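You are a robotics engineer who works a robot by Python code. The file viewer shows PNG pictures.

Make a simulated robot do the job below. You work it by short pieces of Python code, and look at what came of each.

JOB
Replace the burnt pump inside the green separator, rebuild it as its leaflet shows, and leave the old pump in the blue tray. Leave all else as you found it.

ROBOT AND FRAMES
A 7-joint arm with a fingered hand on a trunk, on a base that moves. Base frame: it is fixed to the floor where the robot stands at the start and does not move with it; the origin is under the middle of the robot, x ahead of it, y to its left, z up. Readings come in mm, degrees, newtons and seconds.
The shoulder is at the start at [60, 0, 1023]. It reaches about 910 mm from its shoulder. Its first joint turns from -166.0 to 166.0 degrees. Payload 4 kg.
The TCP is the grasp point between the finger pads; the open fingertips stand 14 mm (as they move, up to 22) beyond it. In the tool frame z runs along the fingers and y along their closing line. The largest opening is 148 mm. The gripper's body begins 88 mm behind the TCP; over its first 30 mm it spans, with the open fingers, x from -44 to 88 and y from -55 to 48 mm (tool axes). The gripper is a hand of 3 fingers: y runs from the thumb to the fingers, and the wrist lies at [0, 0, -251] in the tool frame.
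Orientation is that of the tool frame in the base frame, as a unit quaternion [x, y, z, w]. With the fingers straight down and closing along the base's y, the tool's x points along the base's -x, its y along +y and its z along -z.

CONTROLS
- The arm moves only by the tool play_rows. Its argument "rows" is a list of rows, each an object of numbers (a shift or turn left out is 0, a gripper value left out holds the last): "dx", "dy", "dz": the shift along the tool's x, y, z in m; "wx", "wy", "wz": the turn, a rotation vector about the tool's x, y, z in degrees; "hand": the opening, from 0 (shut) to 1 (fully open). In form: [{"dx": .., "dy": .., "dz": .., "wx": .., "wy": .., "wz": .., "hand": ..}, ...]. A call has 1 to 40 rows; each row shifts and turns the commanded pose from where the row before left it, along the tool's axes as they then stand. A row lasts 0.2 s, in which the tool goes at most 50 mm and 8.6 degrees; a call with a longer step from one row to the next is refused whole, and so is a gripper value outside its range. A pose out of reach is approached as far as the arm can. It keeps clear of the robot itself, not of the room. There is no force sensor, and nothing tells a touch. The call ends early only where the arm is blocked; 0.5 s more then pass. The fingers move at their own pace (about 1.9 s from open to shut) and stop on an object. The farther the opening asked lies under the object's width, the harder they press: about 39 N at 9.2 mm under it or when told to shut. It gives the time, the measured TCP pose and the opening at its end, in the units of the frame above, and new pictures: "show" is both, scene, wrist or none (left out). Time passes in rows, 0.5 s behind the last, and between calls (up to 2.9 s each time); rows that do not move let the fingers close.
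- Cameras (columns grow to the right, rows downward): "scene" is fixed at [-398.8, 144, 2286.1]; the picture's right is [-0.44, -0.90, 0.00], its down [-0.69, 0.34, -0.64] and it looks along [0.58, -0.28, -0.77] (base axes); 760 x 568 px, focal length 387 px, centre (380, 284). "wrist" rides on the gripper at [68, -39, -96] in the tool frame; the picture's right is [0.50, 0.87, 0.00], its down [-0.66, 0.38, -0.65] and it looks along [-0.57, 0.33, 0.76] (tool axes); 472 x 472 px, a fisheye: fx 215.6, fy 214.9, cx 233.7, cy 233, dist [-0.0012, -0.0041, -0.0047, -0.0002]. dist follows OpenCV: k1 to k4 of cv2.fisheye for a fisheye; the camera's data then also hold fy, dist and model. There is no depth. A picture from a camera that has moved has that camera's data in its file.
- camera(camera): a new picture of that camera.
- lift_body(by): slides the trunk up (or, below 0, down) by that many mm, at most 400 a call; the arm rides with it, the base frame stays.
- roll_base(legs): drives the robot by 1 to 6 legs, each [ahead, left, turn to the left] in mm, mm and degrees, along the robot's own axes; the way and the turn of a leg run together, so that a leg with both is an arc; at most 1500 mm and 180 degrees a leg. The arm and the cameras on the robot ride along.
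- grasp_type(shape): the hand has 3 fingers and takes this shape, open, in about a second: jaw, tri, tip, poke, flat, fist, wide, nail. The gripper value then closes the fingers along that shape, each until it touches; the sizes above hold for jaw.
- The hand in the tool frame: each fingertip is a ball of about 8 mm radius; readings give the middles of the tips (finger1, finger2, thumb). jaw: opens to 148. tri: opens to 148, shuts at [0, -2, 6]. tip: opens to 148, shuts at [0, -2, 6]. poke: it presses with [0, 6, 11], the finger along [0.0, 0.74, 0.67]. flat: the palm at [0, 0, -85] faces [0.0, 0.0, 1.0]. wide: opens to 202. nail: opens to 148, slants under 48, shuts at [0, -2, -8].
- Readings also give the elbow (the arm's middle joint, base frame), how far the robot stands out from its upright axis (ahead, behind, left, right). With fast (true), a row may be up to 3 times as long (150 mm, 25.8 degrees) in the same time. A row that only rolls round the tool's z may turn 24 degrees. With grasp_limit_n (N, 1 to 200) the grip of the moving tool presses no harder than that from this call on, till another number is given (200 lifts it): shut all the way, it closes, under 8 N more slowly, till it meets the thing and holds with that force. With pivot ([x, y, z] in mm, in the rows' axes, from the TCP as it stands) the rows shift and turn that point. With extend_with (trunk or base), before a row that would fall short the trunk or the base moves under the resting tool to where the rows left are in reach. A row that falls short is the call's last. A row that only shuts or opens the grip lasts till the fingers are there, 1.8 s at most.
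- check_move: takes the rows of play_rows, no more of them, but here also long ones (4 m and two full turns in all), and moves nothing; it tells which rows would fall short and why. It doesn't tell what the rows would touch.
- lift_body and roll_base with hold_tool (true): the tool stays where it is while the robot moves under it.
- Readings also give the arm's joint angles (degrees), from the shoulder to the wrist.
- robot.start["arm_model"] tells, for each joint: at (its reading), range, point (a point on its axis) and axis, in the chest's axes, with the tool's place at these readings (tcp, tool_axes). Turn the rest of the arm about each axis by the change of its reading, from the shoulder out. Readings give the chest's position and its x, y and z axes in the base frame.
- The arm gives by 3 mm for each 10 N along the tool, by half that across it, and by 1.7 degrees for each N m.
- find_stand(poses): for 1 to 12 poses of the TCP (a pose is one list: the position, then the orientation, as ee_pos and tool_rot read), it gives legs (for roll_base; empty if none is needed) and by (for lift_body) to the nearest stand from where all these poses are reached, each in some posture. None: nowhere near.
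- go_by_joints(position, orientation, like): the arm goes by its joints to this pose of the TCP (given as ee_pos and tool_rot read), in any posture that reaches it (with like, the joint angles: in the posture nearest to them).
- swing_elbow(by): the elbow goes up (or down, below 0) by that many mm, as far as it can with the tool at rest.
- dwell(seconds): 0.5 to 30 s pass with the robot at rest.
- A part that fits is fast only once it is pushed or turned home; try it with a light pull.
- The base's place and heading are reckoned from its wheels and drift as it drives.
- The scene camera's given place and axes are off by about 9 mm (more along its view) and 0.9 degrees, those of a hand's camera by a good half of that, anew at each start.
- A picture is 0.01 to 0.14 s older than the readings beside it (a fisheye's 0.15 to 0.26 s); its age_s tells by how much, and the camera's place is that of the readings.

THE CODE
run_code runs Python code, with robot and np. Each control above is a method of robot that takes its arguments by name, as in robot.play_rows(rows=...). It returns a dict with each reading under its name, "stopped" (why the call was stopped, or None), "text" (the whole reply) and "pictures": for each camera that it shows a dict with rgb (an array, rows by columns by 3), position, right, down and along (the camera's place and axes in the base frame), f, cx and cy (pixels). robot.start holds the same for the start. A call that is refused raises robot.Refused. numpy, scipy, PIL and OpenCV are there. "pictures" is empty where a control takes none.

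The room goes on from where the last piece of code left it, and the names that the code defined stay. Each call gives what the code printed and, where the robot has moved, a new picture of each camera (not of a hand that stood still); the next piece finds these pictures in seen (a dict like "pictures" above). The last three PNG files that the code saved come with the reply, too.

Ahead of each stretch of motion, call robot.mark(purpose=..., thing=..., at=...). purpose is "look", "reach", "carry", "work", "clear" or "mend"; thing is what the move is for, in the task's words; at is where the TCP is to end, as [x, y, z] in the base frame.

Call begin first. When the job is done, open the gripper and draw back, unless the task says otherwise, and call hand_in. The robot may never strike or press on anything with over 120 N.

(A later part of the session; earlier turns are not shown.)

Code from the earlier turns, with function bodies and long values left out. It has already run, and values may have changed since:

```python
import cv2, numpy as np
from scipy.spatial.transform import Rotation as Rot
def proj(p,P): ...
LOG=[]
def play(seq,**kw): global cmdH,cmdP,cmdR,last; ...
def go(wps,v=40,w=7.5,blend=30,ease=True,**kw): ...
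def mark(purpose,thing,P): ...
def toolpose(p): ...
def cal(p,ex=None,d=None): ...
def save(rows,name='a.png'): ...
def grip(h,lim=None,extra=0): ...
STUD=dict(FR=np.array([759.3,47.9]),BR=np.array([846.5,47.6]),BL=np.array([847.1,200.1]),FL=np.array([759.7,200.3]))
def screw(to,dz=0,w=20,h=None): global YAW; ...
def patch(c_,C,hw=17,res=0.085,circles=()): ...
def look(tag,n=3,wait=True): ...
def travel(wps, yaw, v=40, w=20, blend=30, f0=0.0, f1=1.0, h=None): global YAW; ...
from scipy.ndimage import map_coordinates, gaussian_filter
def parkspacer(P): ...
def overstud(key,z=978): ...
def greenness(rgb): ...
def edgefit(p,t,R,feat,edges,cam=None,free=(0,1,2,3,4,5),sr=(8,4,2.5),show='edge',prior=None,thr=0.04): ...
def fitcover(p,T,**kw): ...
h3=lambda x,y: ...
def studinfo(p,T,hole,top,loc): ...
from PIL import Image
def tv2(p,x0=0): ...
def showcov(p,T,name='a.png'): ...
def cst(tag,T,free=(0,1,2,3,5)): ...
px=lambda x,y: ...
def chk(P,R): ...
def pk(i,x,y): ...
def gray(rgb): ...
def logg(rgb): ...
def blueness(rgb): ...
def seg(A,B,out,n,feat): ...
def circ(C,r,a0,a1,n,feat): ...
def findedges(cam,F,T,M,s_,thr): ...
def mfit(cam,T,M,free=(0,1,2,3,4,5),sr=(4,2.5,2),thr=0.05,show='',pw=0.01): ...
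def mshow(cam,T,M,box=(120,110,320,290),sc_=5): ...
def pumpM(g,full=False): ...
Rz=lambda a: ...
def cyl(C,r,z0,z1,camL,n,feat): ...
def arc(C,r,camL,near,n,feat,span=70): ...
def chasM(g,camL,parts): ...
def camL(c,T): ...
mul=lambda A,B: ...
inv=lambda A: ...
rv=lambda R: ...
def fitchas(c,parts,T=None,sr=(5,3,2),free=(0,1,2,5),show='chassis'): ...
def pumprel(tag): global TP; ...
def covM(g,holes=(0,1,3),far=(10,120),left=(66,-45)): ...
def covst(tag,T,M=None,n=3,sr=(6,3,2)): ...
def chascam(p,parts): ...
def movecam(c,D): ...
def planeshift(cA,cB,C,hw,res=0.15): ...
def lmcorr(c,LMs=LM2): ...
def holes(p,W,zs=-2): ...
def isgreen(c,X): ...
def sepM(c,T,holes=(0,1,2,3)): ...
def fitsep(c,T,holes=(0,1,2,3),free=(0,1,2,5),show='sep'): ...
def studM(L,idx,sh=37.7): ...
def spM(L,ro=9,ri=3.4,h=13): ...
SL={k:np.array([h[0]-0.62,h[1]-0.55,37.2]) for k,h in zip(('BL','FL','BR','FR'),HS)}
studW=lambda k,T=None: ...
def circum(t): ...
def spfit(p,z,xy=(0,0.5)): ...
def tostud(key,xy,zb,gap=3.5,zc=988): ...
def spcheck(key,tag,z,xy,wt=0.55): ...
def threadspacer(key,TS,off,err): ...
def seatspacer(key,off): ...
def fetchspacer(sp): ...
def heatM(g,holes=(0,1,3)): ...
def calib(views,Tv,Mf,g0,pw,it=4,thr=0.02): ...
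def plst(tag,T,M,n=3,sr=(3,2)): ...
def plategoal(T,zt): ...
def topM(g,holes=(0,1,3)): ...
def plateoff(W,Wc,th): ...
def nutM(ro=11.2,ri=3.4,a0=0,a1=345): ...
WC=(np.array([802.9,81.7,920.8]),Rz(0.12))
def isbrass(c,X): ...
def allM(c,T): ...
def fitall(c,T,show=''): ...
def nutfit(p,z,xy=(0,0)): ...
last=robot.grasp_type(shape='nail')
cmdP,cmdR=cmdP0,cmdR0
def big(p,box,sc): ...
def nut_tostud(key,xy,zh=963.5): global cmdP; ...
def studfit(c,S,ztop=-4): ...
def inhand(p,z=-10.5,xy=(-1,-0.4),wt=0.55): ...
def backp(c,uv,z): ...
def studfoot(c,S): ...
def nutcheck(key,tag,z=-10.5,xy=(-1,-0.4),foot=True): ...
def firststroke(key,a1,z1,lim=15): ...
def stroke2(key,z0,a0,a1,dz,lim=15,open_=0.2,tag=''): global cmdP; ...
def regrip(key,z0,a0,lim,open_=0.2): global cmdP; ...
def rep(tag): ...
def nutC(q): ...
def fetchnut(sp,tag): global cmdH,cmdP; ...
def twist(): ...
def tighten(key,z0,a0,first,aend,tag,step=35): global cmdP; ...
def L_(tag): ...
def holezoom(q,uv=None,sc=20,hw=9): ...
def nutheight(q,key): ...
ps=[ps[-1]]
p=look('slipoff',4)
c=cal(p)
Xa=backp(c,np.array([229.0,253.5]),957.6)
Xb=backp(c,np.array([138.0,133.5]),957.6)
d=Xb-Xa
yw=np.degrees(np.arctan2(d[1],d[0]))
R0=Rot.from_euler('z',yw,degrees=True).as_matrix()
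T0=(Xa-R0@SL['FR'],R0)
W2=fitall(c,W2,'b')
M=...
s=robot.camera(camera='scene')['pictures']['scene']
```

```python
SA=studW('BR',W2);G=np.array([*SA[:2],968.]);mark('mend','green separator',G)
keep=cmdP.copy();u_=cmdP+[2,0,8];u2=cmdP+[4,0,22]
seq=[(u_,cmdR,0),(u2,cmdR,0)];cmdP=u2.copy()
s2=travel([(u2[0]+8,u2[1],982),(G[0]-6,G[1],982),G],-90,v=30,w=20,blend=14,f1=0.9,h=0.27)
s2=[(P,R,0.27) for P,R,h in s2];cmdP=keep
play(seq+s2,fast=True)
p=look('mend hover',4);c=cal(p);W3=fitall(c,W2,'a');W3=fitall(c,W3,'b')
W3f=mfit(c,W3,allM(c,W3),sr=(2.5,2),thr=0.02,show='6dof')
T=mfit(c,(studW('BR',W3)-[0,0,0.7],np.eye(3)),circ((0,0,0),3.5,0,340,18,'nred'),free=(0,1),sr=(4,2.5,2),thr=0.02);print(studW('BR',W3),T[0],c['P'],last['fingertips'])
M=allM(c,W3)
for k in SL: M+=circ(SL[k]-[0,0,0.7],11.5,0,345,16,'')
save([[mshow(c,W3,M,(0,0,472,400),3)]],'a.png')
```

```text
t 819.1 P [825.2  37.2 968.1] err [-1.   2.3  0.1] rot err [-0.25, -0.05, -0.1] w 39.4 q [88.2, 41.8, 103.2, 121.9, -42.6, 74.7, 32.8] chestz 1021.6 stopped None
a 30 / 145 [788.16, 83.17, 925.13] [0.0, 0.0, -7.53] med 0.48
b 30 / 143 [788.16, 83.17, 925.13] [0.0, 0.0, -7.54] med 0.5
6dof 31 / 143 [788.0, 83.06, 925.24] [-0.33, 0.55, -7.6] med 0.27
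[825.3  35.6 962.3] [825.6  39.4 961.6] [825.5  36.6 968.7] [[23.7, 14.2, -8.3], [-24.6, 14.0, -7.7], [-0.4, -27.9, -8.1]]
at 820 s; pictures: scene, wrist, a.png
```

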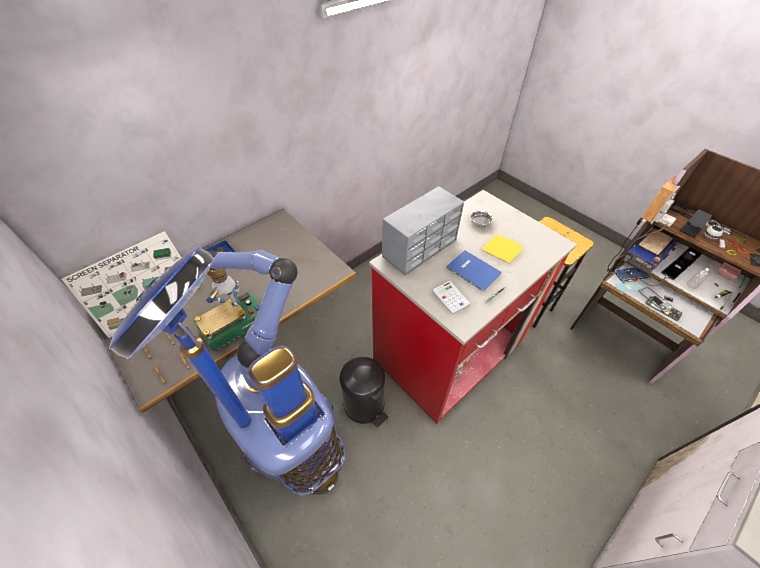

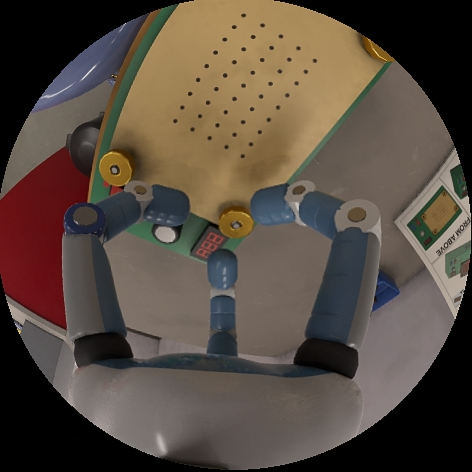

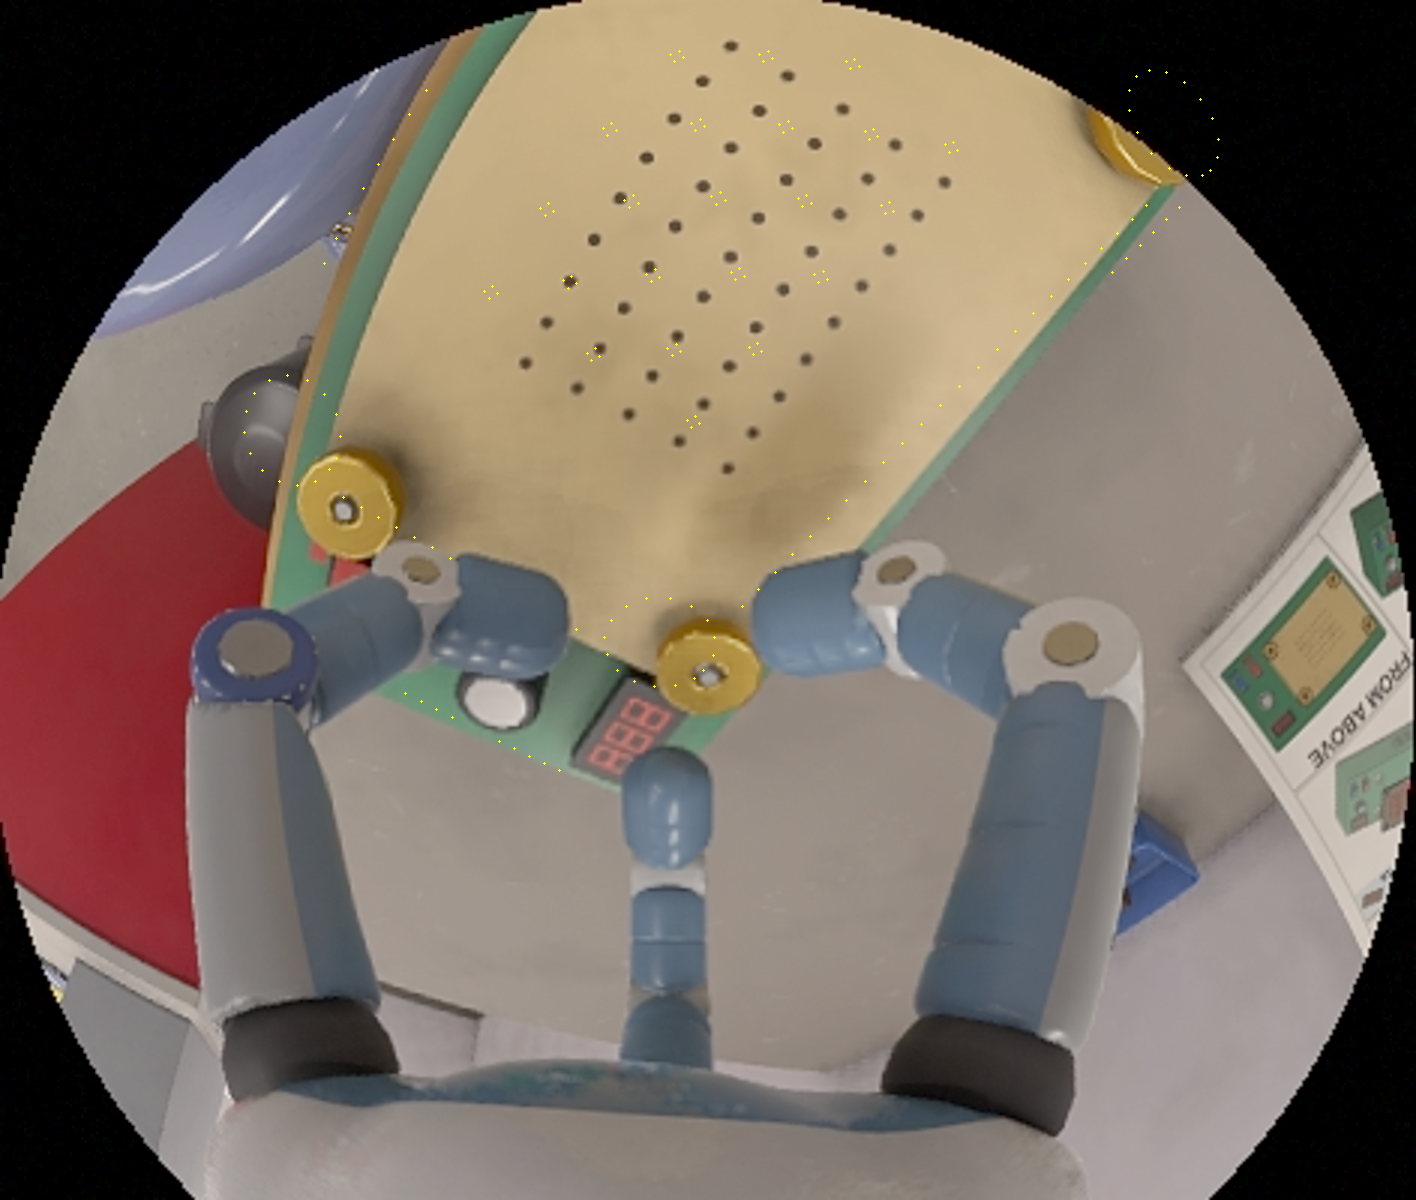

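```python
def fromnuts(c,uvs,keys,z=958.0):
    X=np.array([backp(c,np.array(u,float),z) for u in uvs]);L=np.array([SL[k] for k in keys]);d=X[1]-X[0];e=L[1]-L[0]
    R0=Rot.from_euler('z',np.arctan2(d[1],d[0])-np.arctan2(e[1],e[0])).as_matrix();t=X.mean(0)-R0@L.mean(0);t[2]=920.8;print(X);return t,R0
T0=fromnuts(c,[(114.0,169.5),(235.6,225.2)],('FR','BR'))
W3=fitall(c,T0,'a');W3=fitall(c,W3,'b')
W3f=mfit(c,W3,allM(c,W3),sr=(2.5,2),thr=0.02,show='6dof')
print({k:np.round(studW(k,W3),1) for k in SL})
M=allM(c,W3)
for k in SL: M+=circ(SL[k]-[0,0,0.7],11.5,0,345,16,'')
save([[mshow(c,W3,M,(0,0,472,400),3)]],'a.png')
# the earlier slip picture with a full 6-dof fit
cs=cal(L_('slipoff'));Ws=W2
for _ in range(3): Ws=mfit(cs,Ws,allM(cs,Ws),sr=(4,2.5,2),thr=0.02,show='slip 6dof')
c5=cal(LOG[5]);c6=cal(LOG[6]);c7=cal(LOG[7])
for cc in (c6,c7):
    T=(np.array([803.5,89.5,920.8]),np.eye(3))
    for _ in range(2): T=fitall(cc,T,'orig '+cc['tag'])
```

```text
[[753.3  32.7 958. ]
 [840.1  30.4 958. ]]
a 193 / 199 [799.14, 74.58, 920.96] [0.0, 0.0, -1.6] med 0.18
b 193 / 199 [799.14, 74.58, 920.96] [0.0, 0.0, -1.6] med 0.18
6dof 193 / 199 [798.94, 74.48, 921.39] [-0.3, 0.65, -1.57] med 0.16
{'BL': array([845.2, 183.5, 958.2]), 'FL': array([757.9, 185.9, 958.2]), 'BR': array([841. ,  31.1, 958.2]), 'FR': array([753.7,  33.6, 958.2])}
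slip 6dof 138 / 151 [788.2, 82.39, 922.24] [-0.47, 0.92, -6.69] med 0.1
slip 6dof 142 / 154 [788.21, 82.39, 922.23] [-0.47, 0.93, -6.69] med 0.1
slip 6dof 142 / 154 [788.21, 82.39, 922.23] [-0.47, 0.93, -6.69] med 0.1
orig sep low 248 / 248 [803.3, 90.64, 921.6] [0.0, 0.0, -0.3] med 0.17
orig sep low 248 / 248 [803.3, 90.64, 921.6] [0.0, 0.0, -0.3] med 0.17
orig nut1 above 178 / 201 [803.19, 91.56, 920.43] [0.0, 0.0, -0.37] med 0.19
orig nut1 above 179 / 202 [803.19, 91.56, 920.42] [0.0, 0.0, -0.38] med 0.19
at 820 s; pictures: a.png
```

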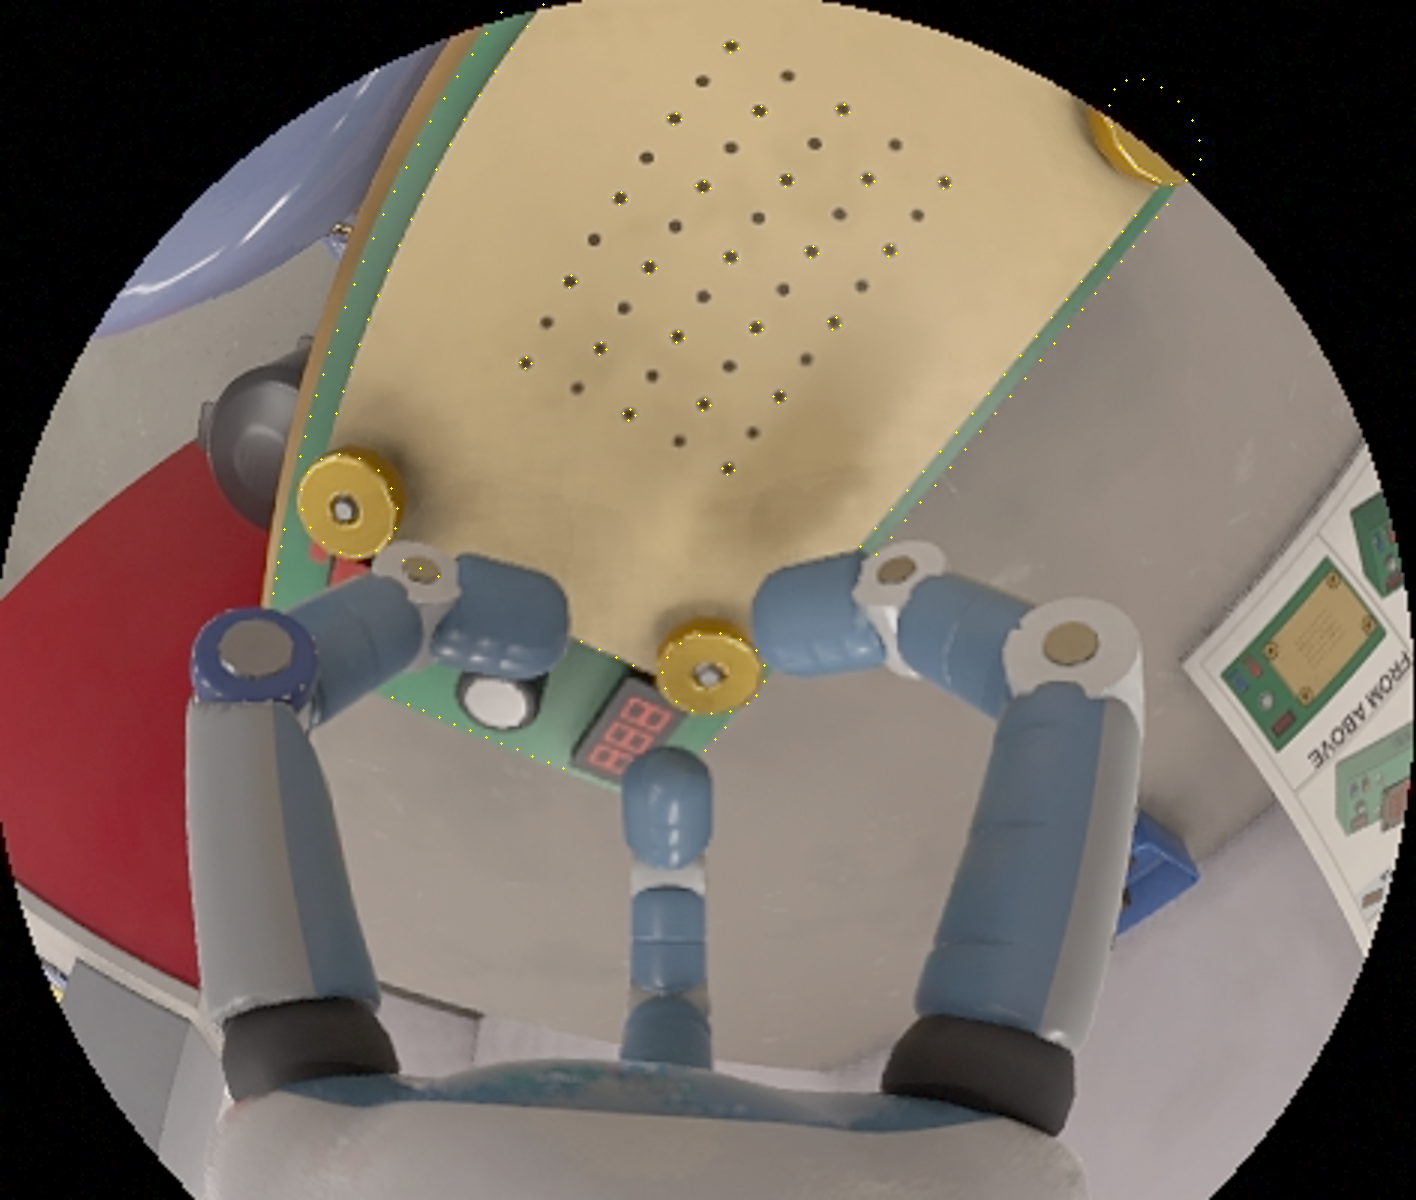

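```python
WC=W3;STUD['BR']=np.array([840.6,30.6]);G=np.array([*STUD['BR'],950.3]);mark('mend','green separator',G)
seq=travel([(G[0]-2,G[1]+0.5,966),(*G[:2],958),G],-20,v=12,w=20,blend=4,f1=0.7,h=0.27)
play(seq,fast=True);grip(0,28)
pa,yw=rep('A regrip');print(twist(),nutheight(pa,'BR'))
save([[big(pa,(185,190,255,260),8)]],'a.png')
```

```text
t 821.5 P [840.9  30.5 952.1] err [ 0.3 -0.1  1.8] rot err [-0.21, -0.29, -0.17] w 39.4 q [79.9, 59.4, 105.6, 120.6, -56.4, 86.5, -25.8] chestz 1021.5 stopped None
t 823.2 P [841.   31.4 950.2] err [ 0.4  0.8 -0.1] rot err [-0.32, -0.26, -0.29] w 18.8 q [79.5, 60.3, 105.9, 120.7, -57.1, 87.2, -25.2] chestz 1021.9 stopped None
tips [[14.4, 8.8, -8.2], [-14.1, 8.0, -7.9], [0.1, -18.3, -8.4]] r [16.9 16.2 18.3] mid [ 0.1 -0.5 -8.2]
   A regrip sep [799.4  75.5 920.8] -1.7 n 183 hand [841.5  31.3 950.4] ray [ 1.7 -1.3 -9. ] [[14.4, 8.8, -8.2], [-14.1, 8.0, -7.9], [0.1, -18.3, -8.4]]
1.6078803699137447 -1.176799782752255
at 824 s; pictures: scene, wrist, a.png
```

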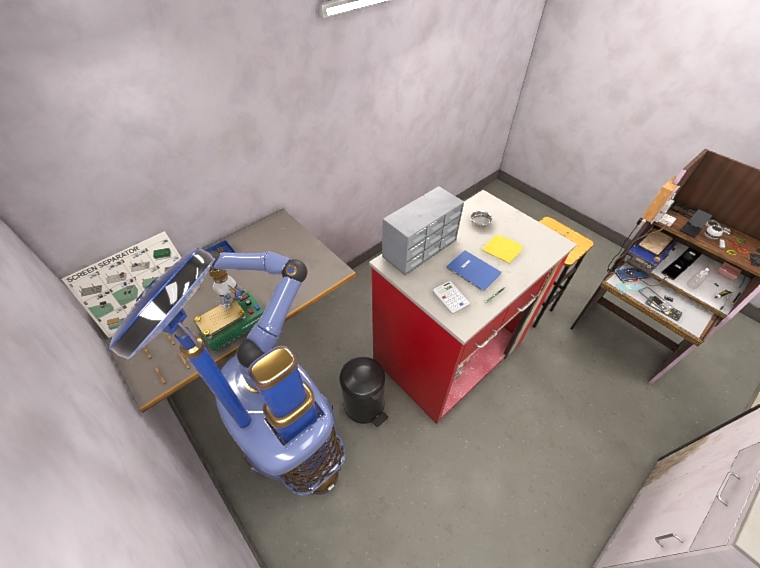

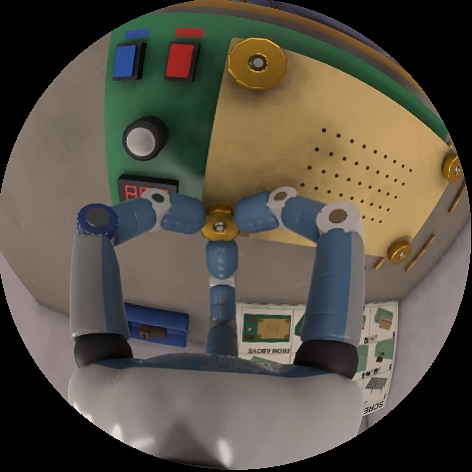

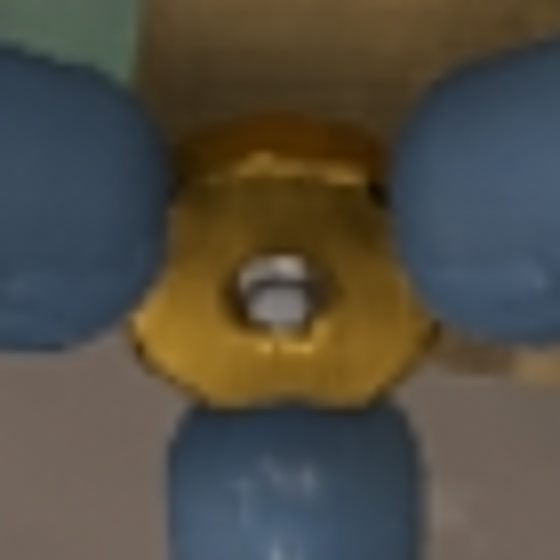

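```python
G=cmdP+[5.5,16,0];mark('mend','green separator',G)
go([(G,)],v=4)
p=look('slid',4);c=cal(p);T=(WC[0]+[4,14,0],WC[1])
for _ in range(2): T=fitall(c,T,'fit')
WC=T;print(studW('BR'),c['P'],twist(),last['fingertips'],nutfit(p,-9,(0,0))[0])
save([[big(q,(185,190,255,260),8) for q in (pa,p)]],'a.png')
```

```text
t 825.2 P [846.3  40.2 951.1] err [ 0.2 -6.4  0.8] rot err [-0.51, -0.08, -0.4] w 18.5 q [77.2, 59.3, 105.0, 120.1, -56.8, 86.8, -23.7] chestz 1020.8 stopped None
fit 125 / 183 [801.75, 87.44, 920.97] [0.0, 0.0, -0.27] med 0.17
fit 125 / 183 [801.75, 87.44, 920.97] [0.0, 0.0, -0.27] med 0.16
[844.6  45.  958.2] [846.1  39.8 950.7] -0.40348473505875054 [[14.8, 5.3, -9.3], [-13.6, 5.5, -8.3], [0.1, -21.8, -8.5]] [-0.9 -1.1 -9. ]
at 826 s; pictures: scene, wrist, a.png
```

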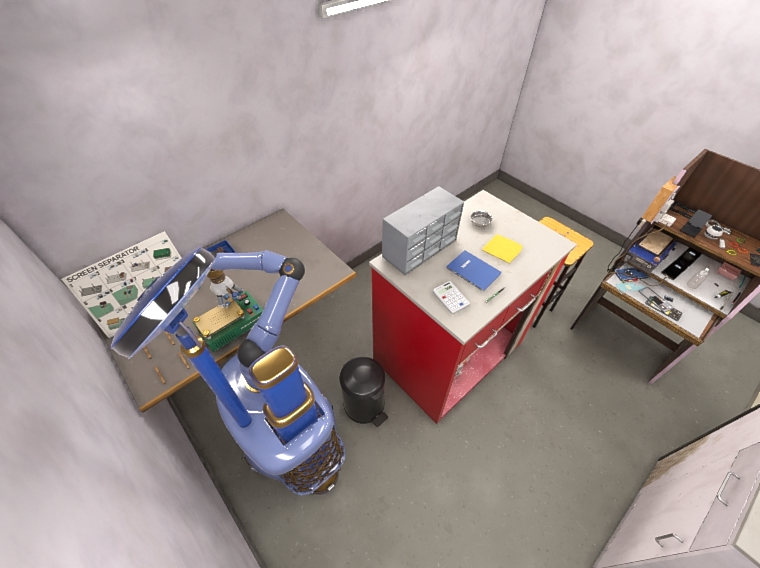

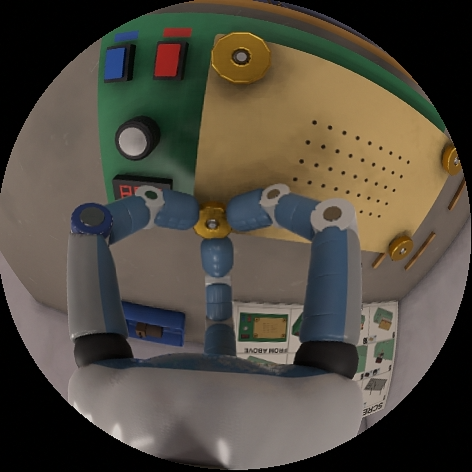

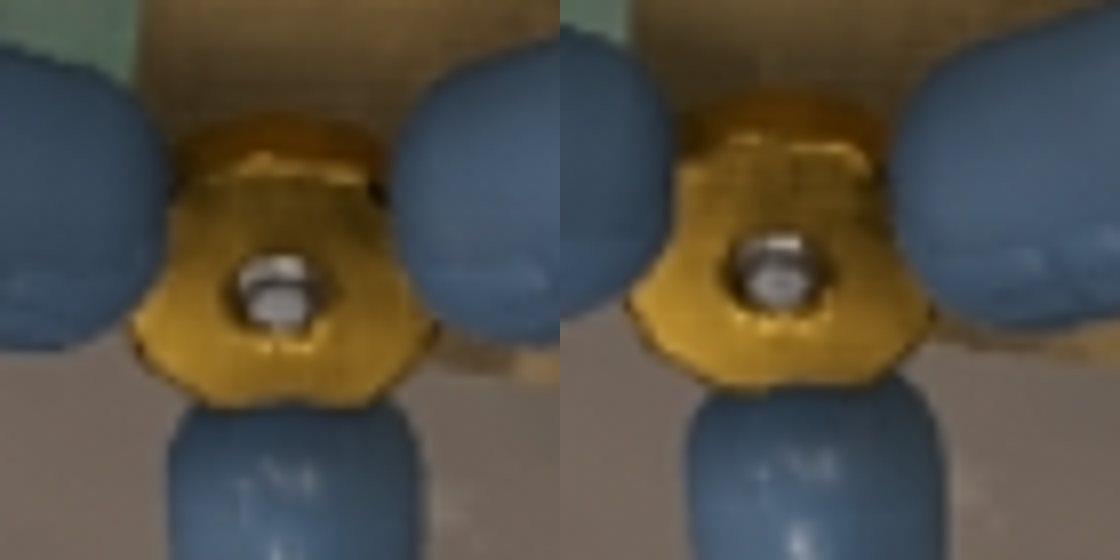

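```python
T=(W3[0]+[3,5,0],W3[1])
for _ in range(2): T=fitall(c,T,'fit')
WC=T;S=studW('BR');print(S);mfit(c,T,allM(c,T),sr=(2.5,2),thr=0.02,show='6dof')
G=np.array([S[0]-0.6,S[1]-0.4,950.3]);mark('mend','green separator',G);go([(G,)],v=5)
p,yw=rep('relaxed');WC=fitall(cal(p),WC);print(studW('BR'),twist())
save([[big(q,(185,190,255,260),8) for q in (pa,p)]],'a.png')
```

```text
fit 180 / 205 [801.75, 78.46, 921.04] [0.0, 0.0, -0.2] med 0.17
fit 180 / 205 [801.75, 78.46, 921.04] [0.0, 0.0, -0.2] med 0.17
[844.7  36.  958.2]
6dof 183 / 205 [801.62, 78.23, 921.47] [-0.42, 0.61, 0.02] med 0.24
t 826.7 P [844.6  36.9 951.1] err [0.6 1.3 0.8] rot err [-0.04, -0.11, -0.17] w 17.7 q [78.3, 59.6, 105.3, 120.2, -56.7, 86.7, -24.8] chestz 1020.8 stopped None
   relaxed sep [801.2  77.5 921.3] -0.37 n 185 hand [844.9  36.7 950.9] ray [ 2.  -1.8 -9. ] [[15.1, 7.2, -8.1], [-14.3, 6.7, -8.4], [-0.4, -19.4, -7.9]]
[844.   34.9 958.5] 0.9743240911534933
at 827 s; pictures: scene, wrist, a.png
```

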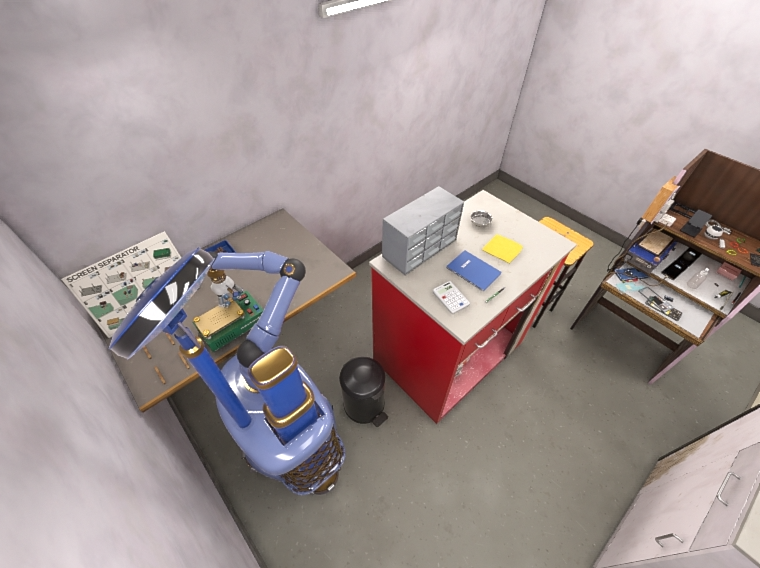

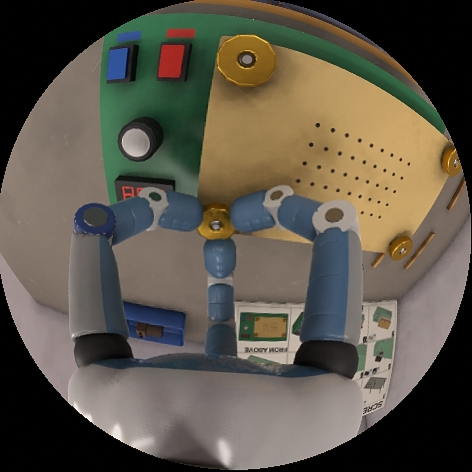

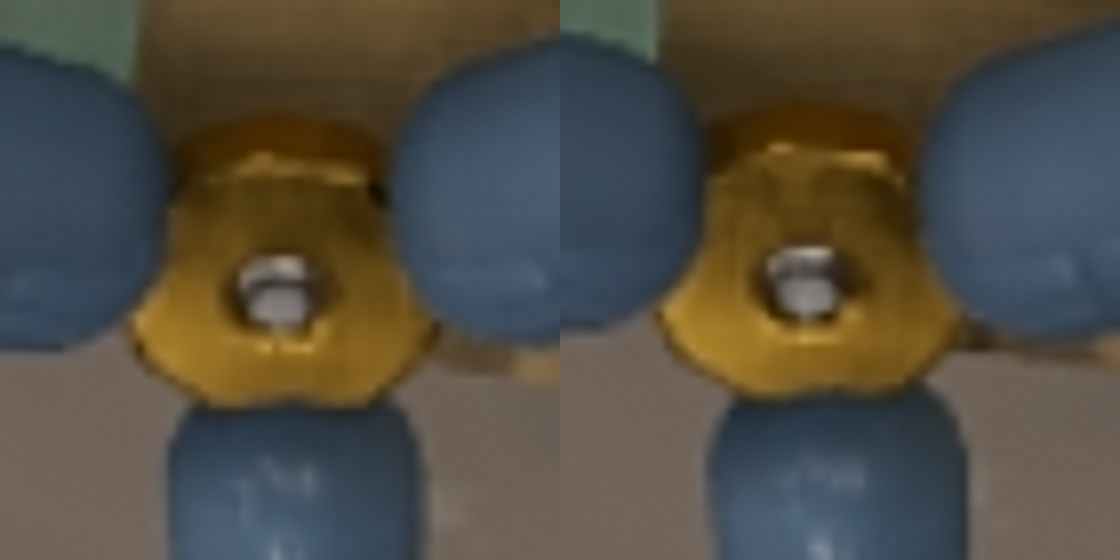

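```python
mark('work','thumb nut',cmdP);ps=[p]
STUD['BR']=np.array([843.8,34.4]);P0=cmdP.copy();seq=screw(-45,0,13,0);n=len(seq)
play([(np.array([*(P0[:2]+(STUD['BR']-P0[:2])*(i+1)/n),950.0]),R,0) for i,(P,R,h) in enumerate(seq)]);ps.append(rep('A fin 25')[0]);print(twist())
if twist()>-18:
    play(screw(-57,0,12,0));ps.append(rep('A fin 37')[0]);print(twist())
def shownip(ps,key): save([[big(q,(185,190,255,260),6) for q in ps],[patch(cal(q),studW(key,fitall(cal(q),WC))-[0,0,0.5],hw=17,res=34/420) for q in ps]],'a.png')
shownip(ps,'BR')
```

```text
t 828.3 P [845.1  35.5 950.8] err [1.3 1.1 0.8] rot err [-0.13, -0.45, 0.7] w 17.6 q [80.1, 54.7, 102.7, 120.2, -53.8, 82.0, -4.0] chestz 1023.1 stopped None
   A fin 25 sep [801.2  78.5 920.7] -0.12 n 166 hand [845.7  35.1 950.6] ray [ 2.8 -0.8 -9. ] [[17.3, 5.5, -7.7], [-10.5, 10.4, -7.5], [-0.7, -18.7, -8.5]]
-9.996221997478933
t 829.6 P [845.   35.4 950.8] err [1.2 1.  0.8] rot err [-0.2, -0.28, 0.7] w 17.9 q [80.8, 51.6, 101.2, 120.2, -51.8, 79.5, 5.9] chestz 1023.1 stopped None
   A fin 37 sep [801.7  78.5 920.8] -0.15 n 162 hand [845.9  34.9 950.8] ray [ 2.4 -1.4 -9. ] [[16.1, 5.4, -8.2], [-10.5, 10.4, -7.5], [-0.7, -18.7, -8.5]]
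-10.645663344960324
at 830 s; pictures: scene, wrist, a.png
```

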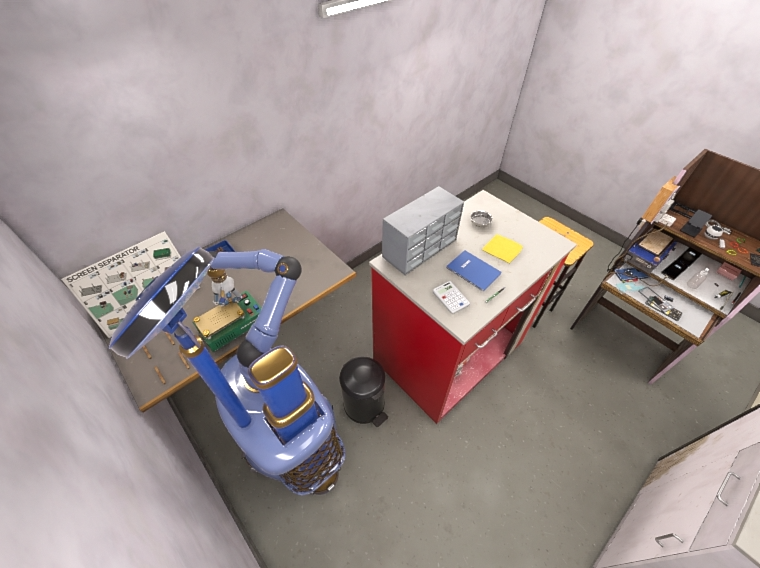

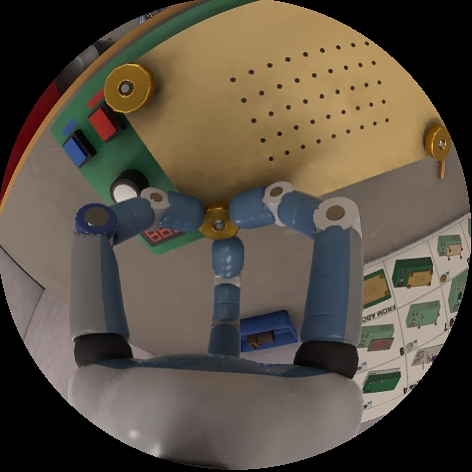

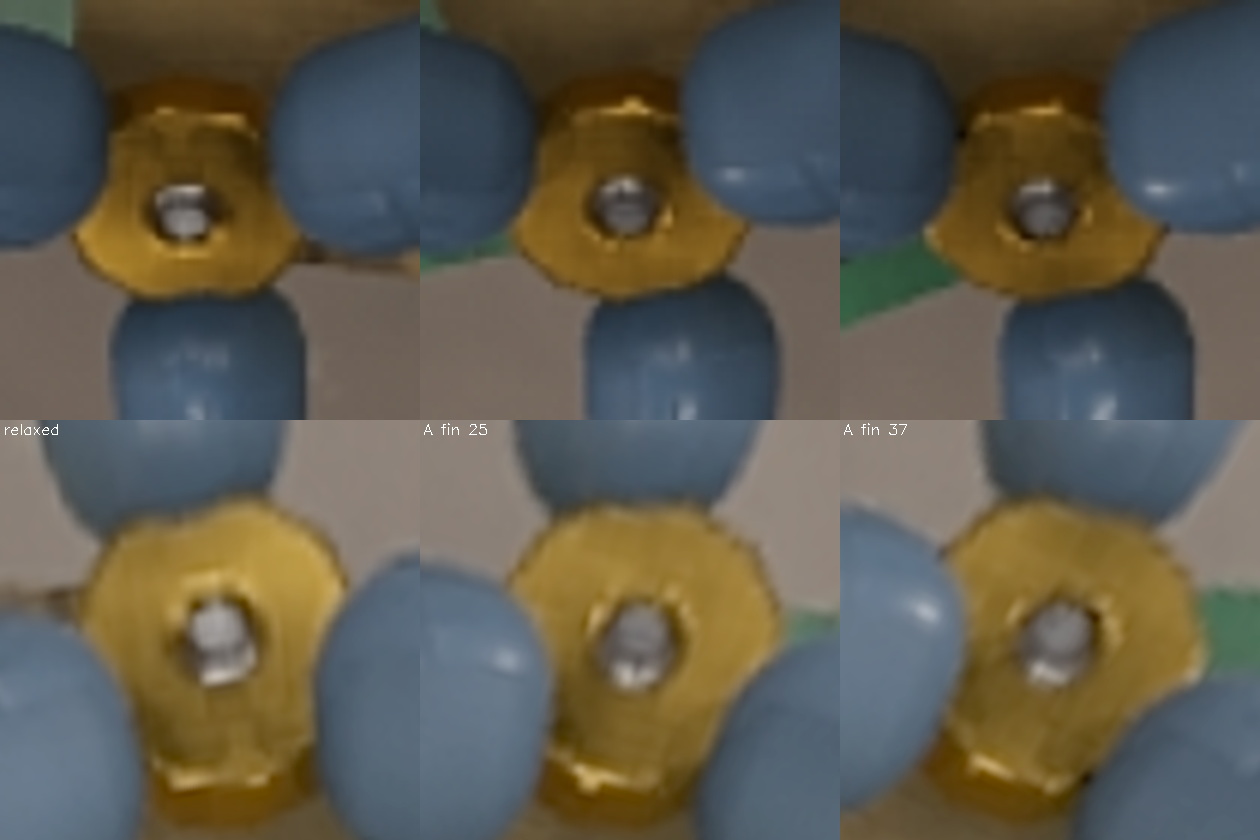

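```python
ps=[ps[-1]]
for a in (-69,-81,-93):
    play(screw(a,0,12,0));ps.append(rep('A fin %d'%(-20-a))[0]);print(twist())
    if twist()<-14.5: break
shownip(ps,'BR')
```

```text
t 830.9 P [844.7  35.2 950.8] err [0.9 0.8 0.8] rot err [-0.23, -0.25, 0.73] w 18.0 q [81.7, 48.8, 100.3, 120.0, -49.6, 77.5, 15.8] chestz 1019.9 stopped None
   A fin 49 sep [801.3  79.  920.6] -0.16 n 154 hand [845.2  35.3 950.9] ray [ 2.7 -2.1 -9. ] [[15.2, 6.8, -9.3], [-14.9, 4.6, -8.0], [-0.7, -18.7, -8.5]]
4.180298104695347
t 832.1 P [843.5  35.5 949.8] err [-0.3  1.1 -0.2] rot err [-0.1, -0.4, 1.13] w 17.8 q [82.3, 46.7, 99.2, 120.3, -48.1, 75.5, 25.9] chestz 1022.8 stopped None
   A fin 61 sep [800.7  78.1 920.7] -0.08 n 143 hand [844.   34.7 951. ] ray [ 2.3 -1.7 -9. ] [[15.2, 6.8, -9.3], [-15.7, 5.6, -8.1], [-0.7, -18.7, -8.5]]
2.2239612403854796
t 833.4 P [843.2  36.  949.8] err [-0.6  1.6 -0.2] rot err [-0.19, -0.13, 1.11] w 17.9 q [82.7, 43.2, 97.3, 120.1, -45.4, 73.1, 35.4] chestz 1023.3 stopped None
   A fin 73 sep [800.9  78.3 919.9] -0.12 n 150 hand [844.   35.5 950.4] ray [ 1.5 -2.1 -9. ] [[15.2, 6.8, -9.3], [-14.8, 6.9, -8.1], [-0.7, -18.7, -8.5]]
-0.19098522435968848
at 834 s; pictures: scene, wrist, a.png
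```

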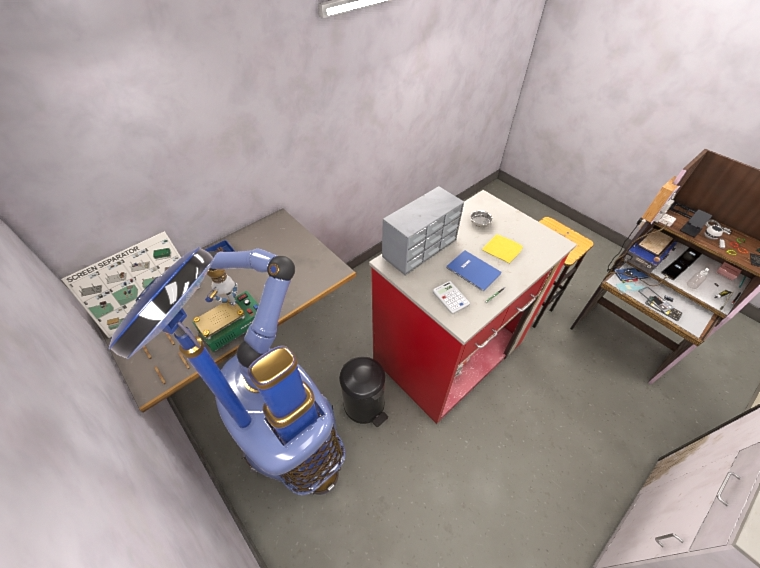

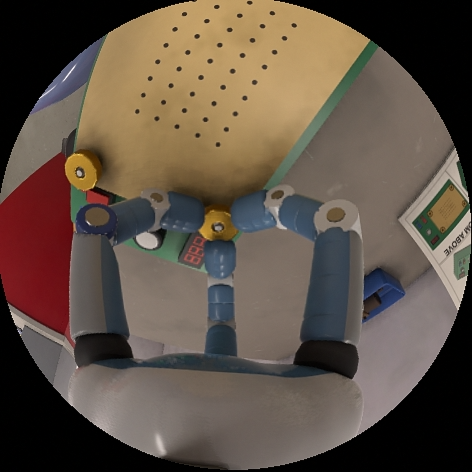

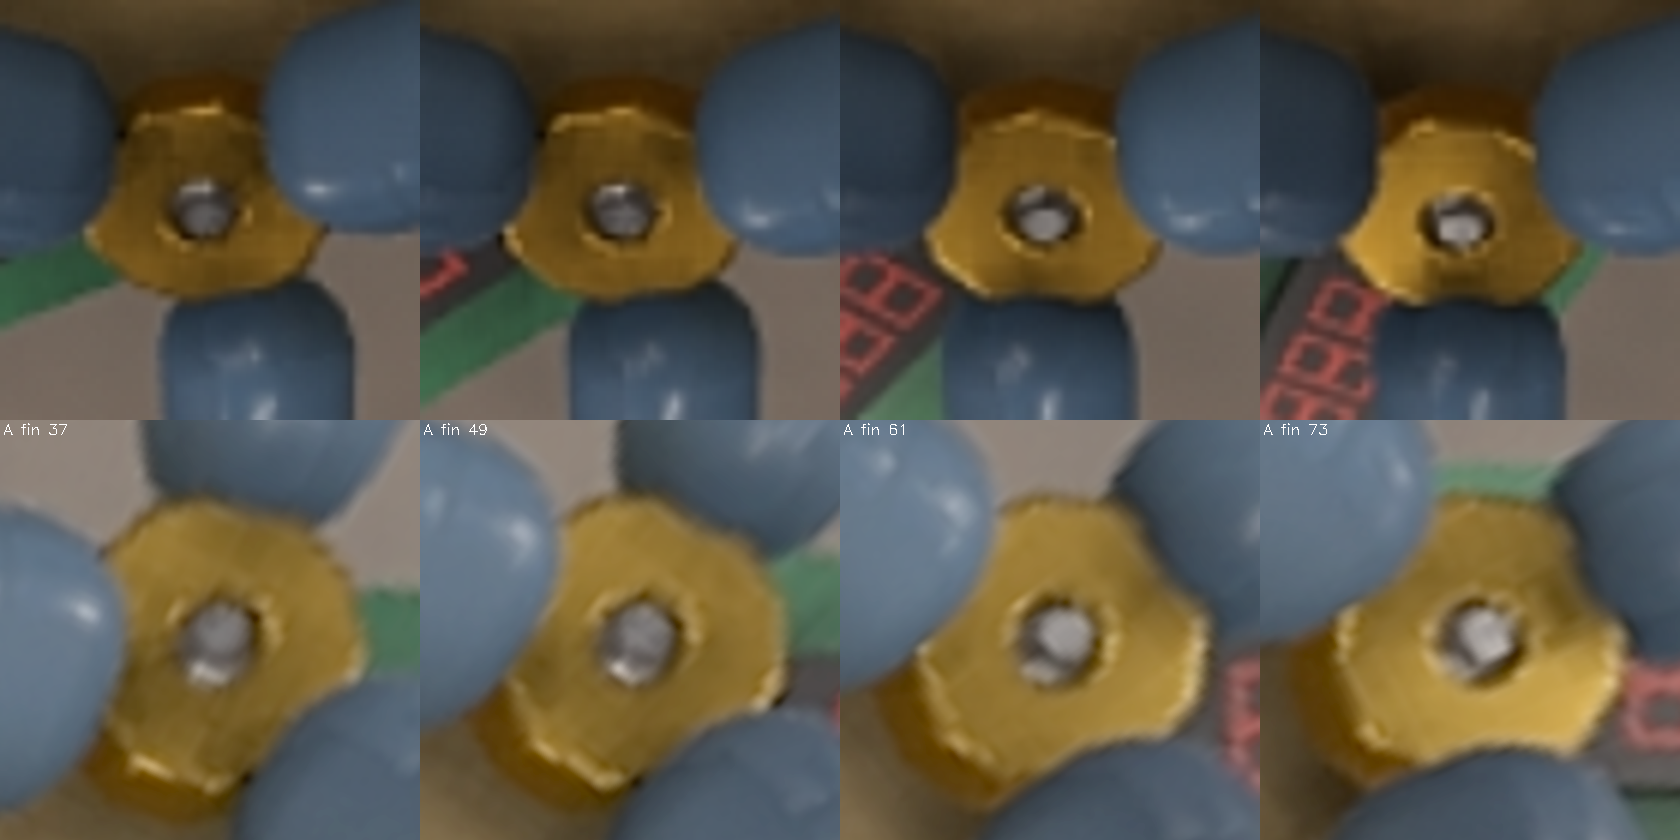

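```python
def toppatch(q,key,W=None,hw=14,res=0.04):
    c=cal(q);Wc=fitall(c,W or WC);S=studW(key,Wc)-[0,0,0.7]
    T=mfit(c,(S,np.eye(3)),circ((0,0,0),3.6,0,340,18,'nred'),free=(0,1),sr=(3,2),thr=0.02)
    C=T[0] if np.linalg.norm(T[0]-S)<2 else S
    g=np.arange(-hw,hw,res);U,V=np.meshgrid(-g,-g,indexing='ij');Pts=np.c_[C[0]+U.ravel(),C[1]+V.ravel(),np.full(U.size,C[2])];uv=proj(c,Pts)
    im=np.stack([map_coordinates(q['rgb'][...,k].astype(float),[uv[:,1],uv[:,0]],order=3).reshape(U.shape) for k in range(3)],-1)
    im=np.ascontiguousarray((np.clip(im/np.percentile(im,99.8),0,1)**0.75*255).astype(np.uint8));n=len(g)
    for a in range(0,360,30):
        d=np.array([np.cos(np.radians(a)),-np.sin(np.radians(a))]);cv2.line(im,tuple((n/2+d*12.4/res).astype(int).tolist()),tuple((n/2+d*13.6/res).astype(int).tolist()),(0,255,255),1,cv2.LINE_AA)
    cv2.putText(im,q['tag'],(3,14),0,0.5,(255,255,255),1);return im
qs=[L_(t) for t in ('relaxed','A fin 25','A fin 37','A fin 49','A fin 61','A fin 73')]
ims=[toppatch(q,'BR',res=0.05) for q in qs];save([ims[:3],ims[3:]],'a.png')
```

```text
at 834 s; pictures: a.png
```

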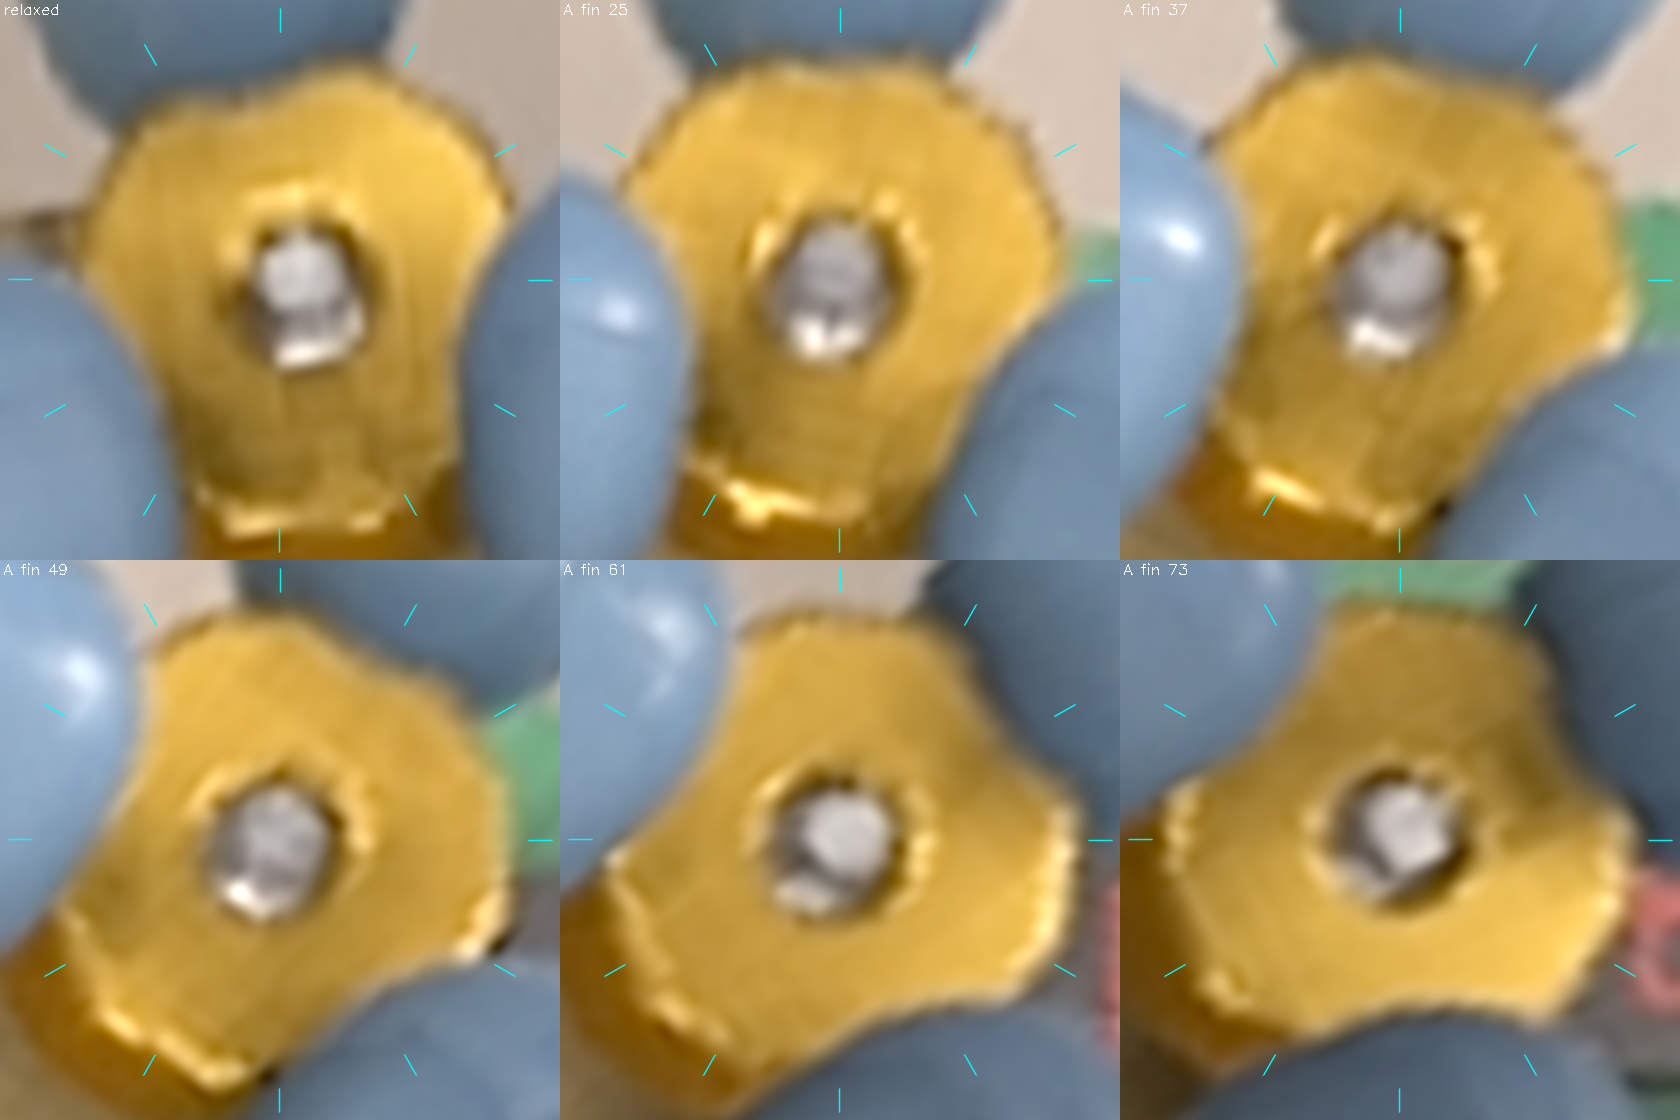

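```python
W0=(np.array([803.25,91.0,921.0]),Rot.from_euler('z',-0.3,degrees=True).as_matrix())
Wp=(np.array([802.6,82.3,920.6]),np.eye(3))
def dist(q,k,W): return np.linalg.norm(cal(q)['position']-studW(k,W))
for i in list(range(5,32)):
    q=LOG[i];print(i,q['tag'],[(k,int(dist(q,k,W0)),np.round(proj(cal(q),studW(k,W0)[None])[0]).astype(int).tolist()) for k in SL if dist(q,k,W0)<150])
ims=[toppatch(LOG[7],'BR',W0,res=0.07),toppatch(LOG[12],'BR',W0,res=0.07),toppatch(LOG[7],'FR',W0,res=0.07),toppatch(LOG[11],'FR',W0,res=0.07)]
im2=[toppatch(L_(t),'BL',Wp,res=0.07) for t in ('nutC s5 end','nutC s6 end','nutC nip','nutC nip2')]
im3=[toppatch(L_(t),'FR',Wp,res=0.07) for t in ('nutD s6 -205','nutD s6 -225')]+[toppatch(L_(t),'FR',WC,res=0.07) for t in ('relaxed','A fin 37')]
save([ims,im2,im3],'a.png')
```

```text
5 sep high []
6 sep low []
7 nut1 above [('BR', 141, [221, 195]), ('FR', 125, [175, 63])]
8 nut1 above [('BR', 141, [221, 195]), ('FR', 125, [176, 62])]
9 nut1 grip [('BR', 119, [221, 228]), ('FR', 96, [161, 66])]
10 nut1 pull [('BR', 122, [221, 221]), ('FR', 101, [164, 64])]
11 nut1 wound [('BR', 129, [221, 225])]
12 nut1 wound2 [('BR', 128, [221, 225])]
13 nut1 turned 90 [('BL', 147, [29, 68]), ('BR', 121, [218, 228])]
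14 nut1 turned 205 [('BR', 122, [220, 227]), ('FR', 98, [163, 69])]
15 nut1 turned 310 [('BR', 122, [219, 228]), ('FR', 147, [356, 229])]
16 nut1 634 [('BR', 124, [222, 229])]
17 nut1 634b [('BR', 124, [222, 229])]
18 nut1 958 [('BR', 124, [221, 227])]
19 nut1 1282 [('BR', 124, [221, 229])]
20 z [('BR', 127, [220, 223])]
21 nut1 over table [('BR', 120, [529, 222])]
22 nut1 parked [('BR', 123, [523, 204])]
23 FR above [('BR', 140, [98, 151]), ('FR', 138, [218, 217])]
24 z [('FR', 120, [220, 228])]
25 z [('FR', 121, [219, 228])]
26 z [('FR', 122, [219, 228])]
27 z [('FR', 122, [220, 225])]
28 z [('FR', 124, [220, 223])]
29 FR lifted [('FR', 139, [222, 206])]
30 over table [('BR', 102, [507, 124])]
31 parked FR [('BR', 106, [510, 104])]
at 834 s; pictures: a.png
```

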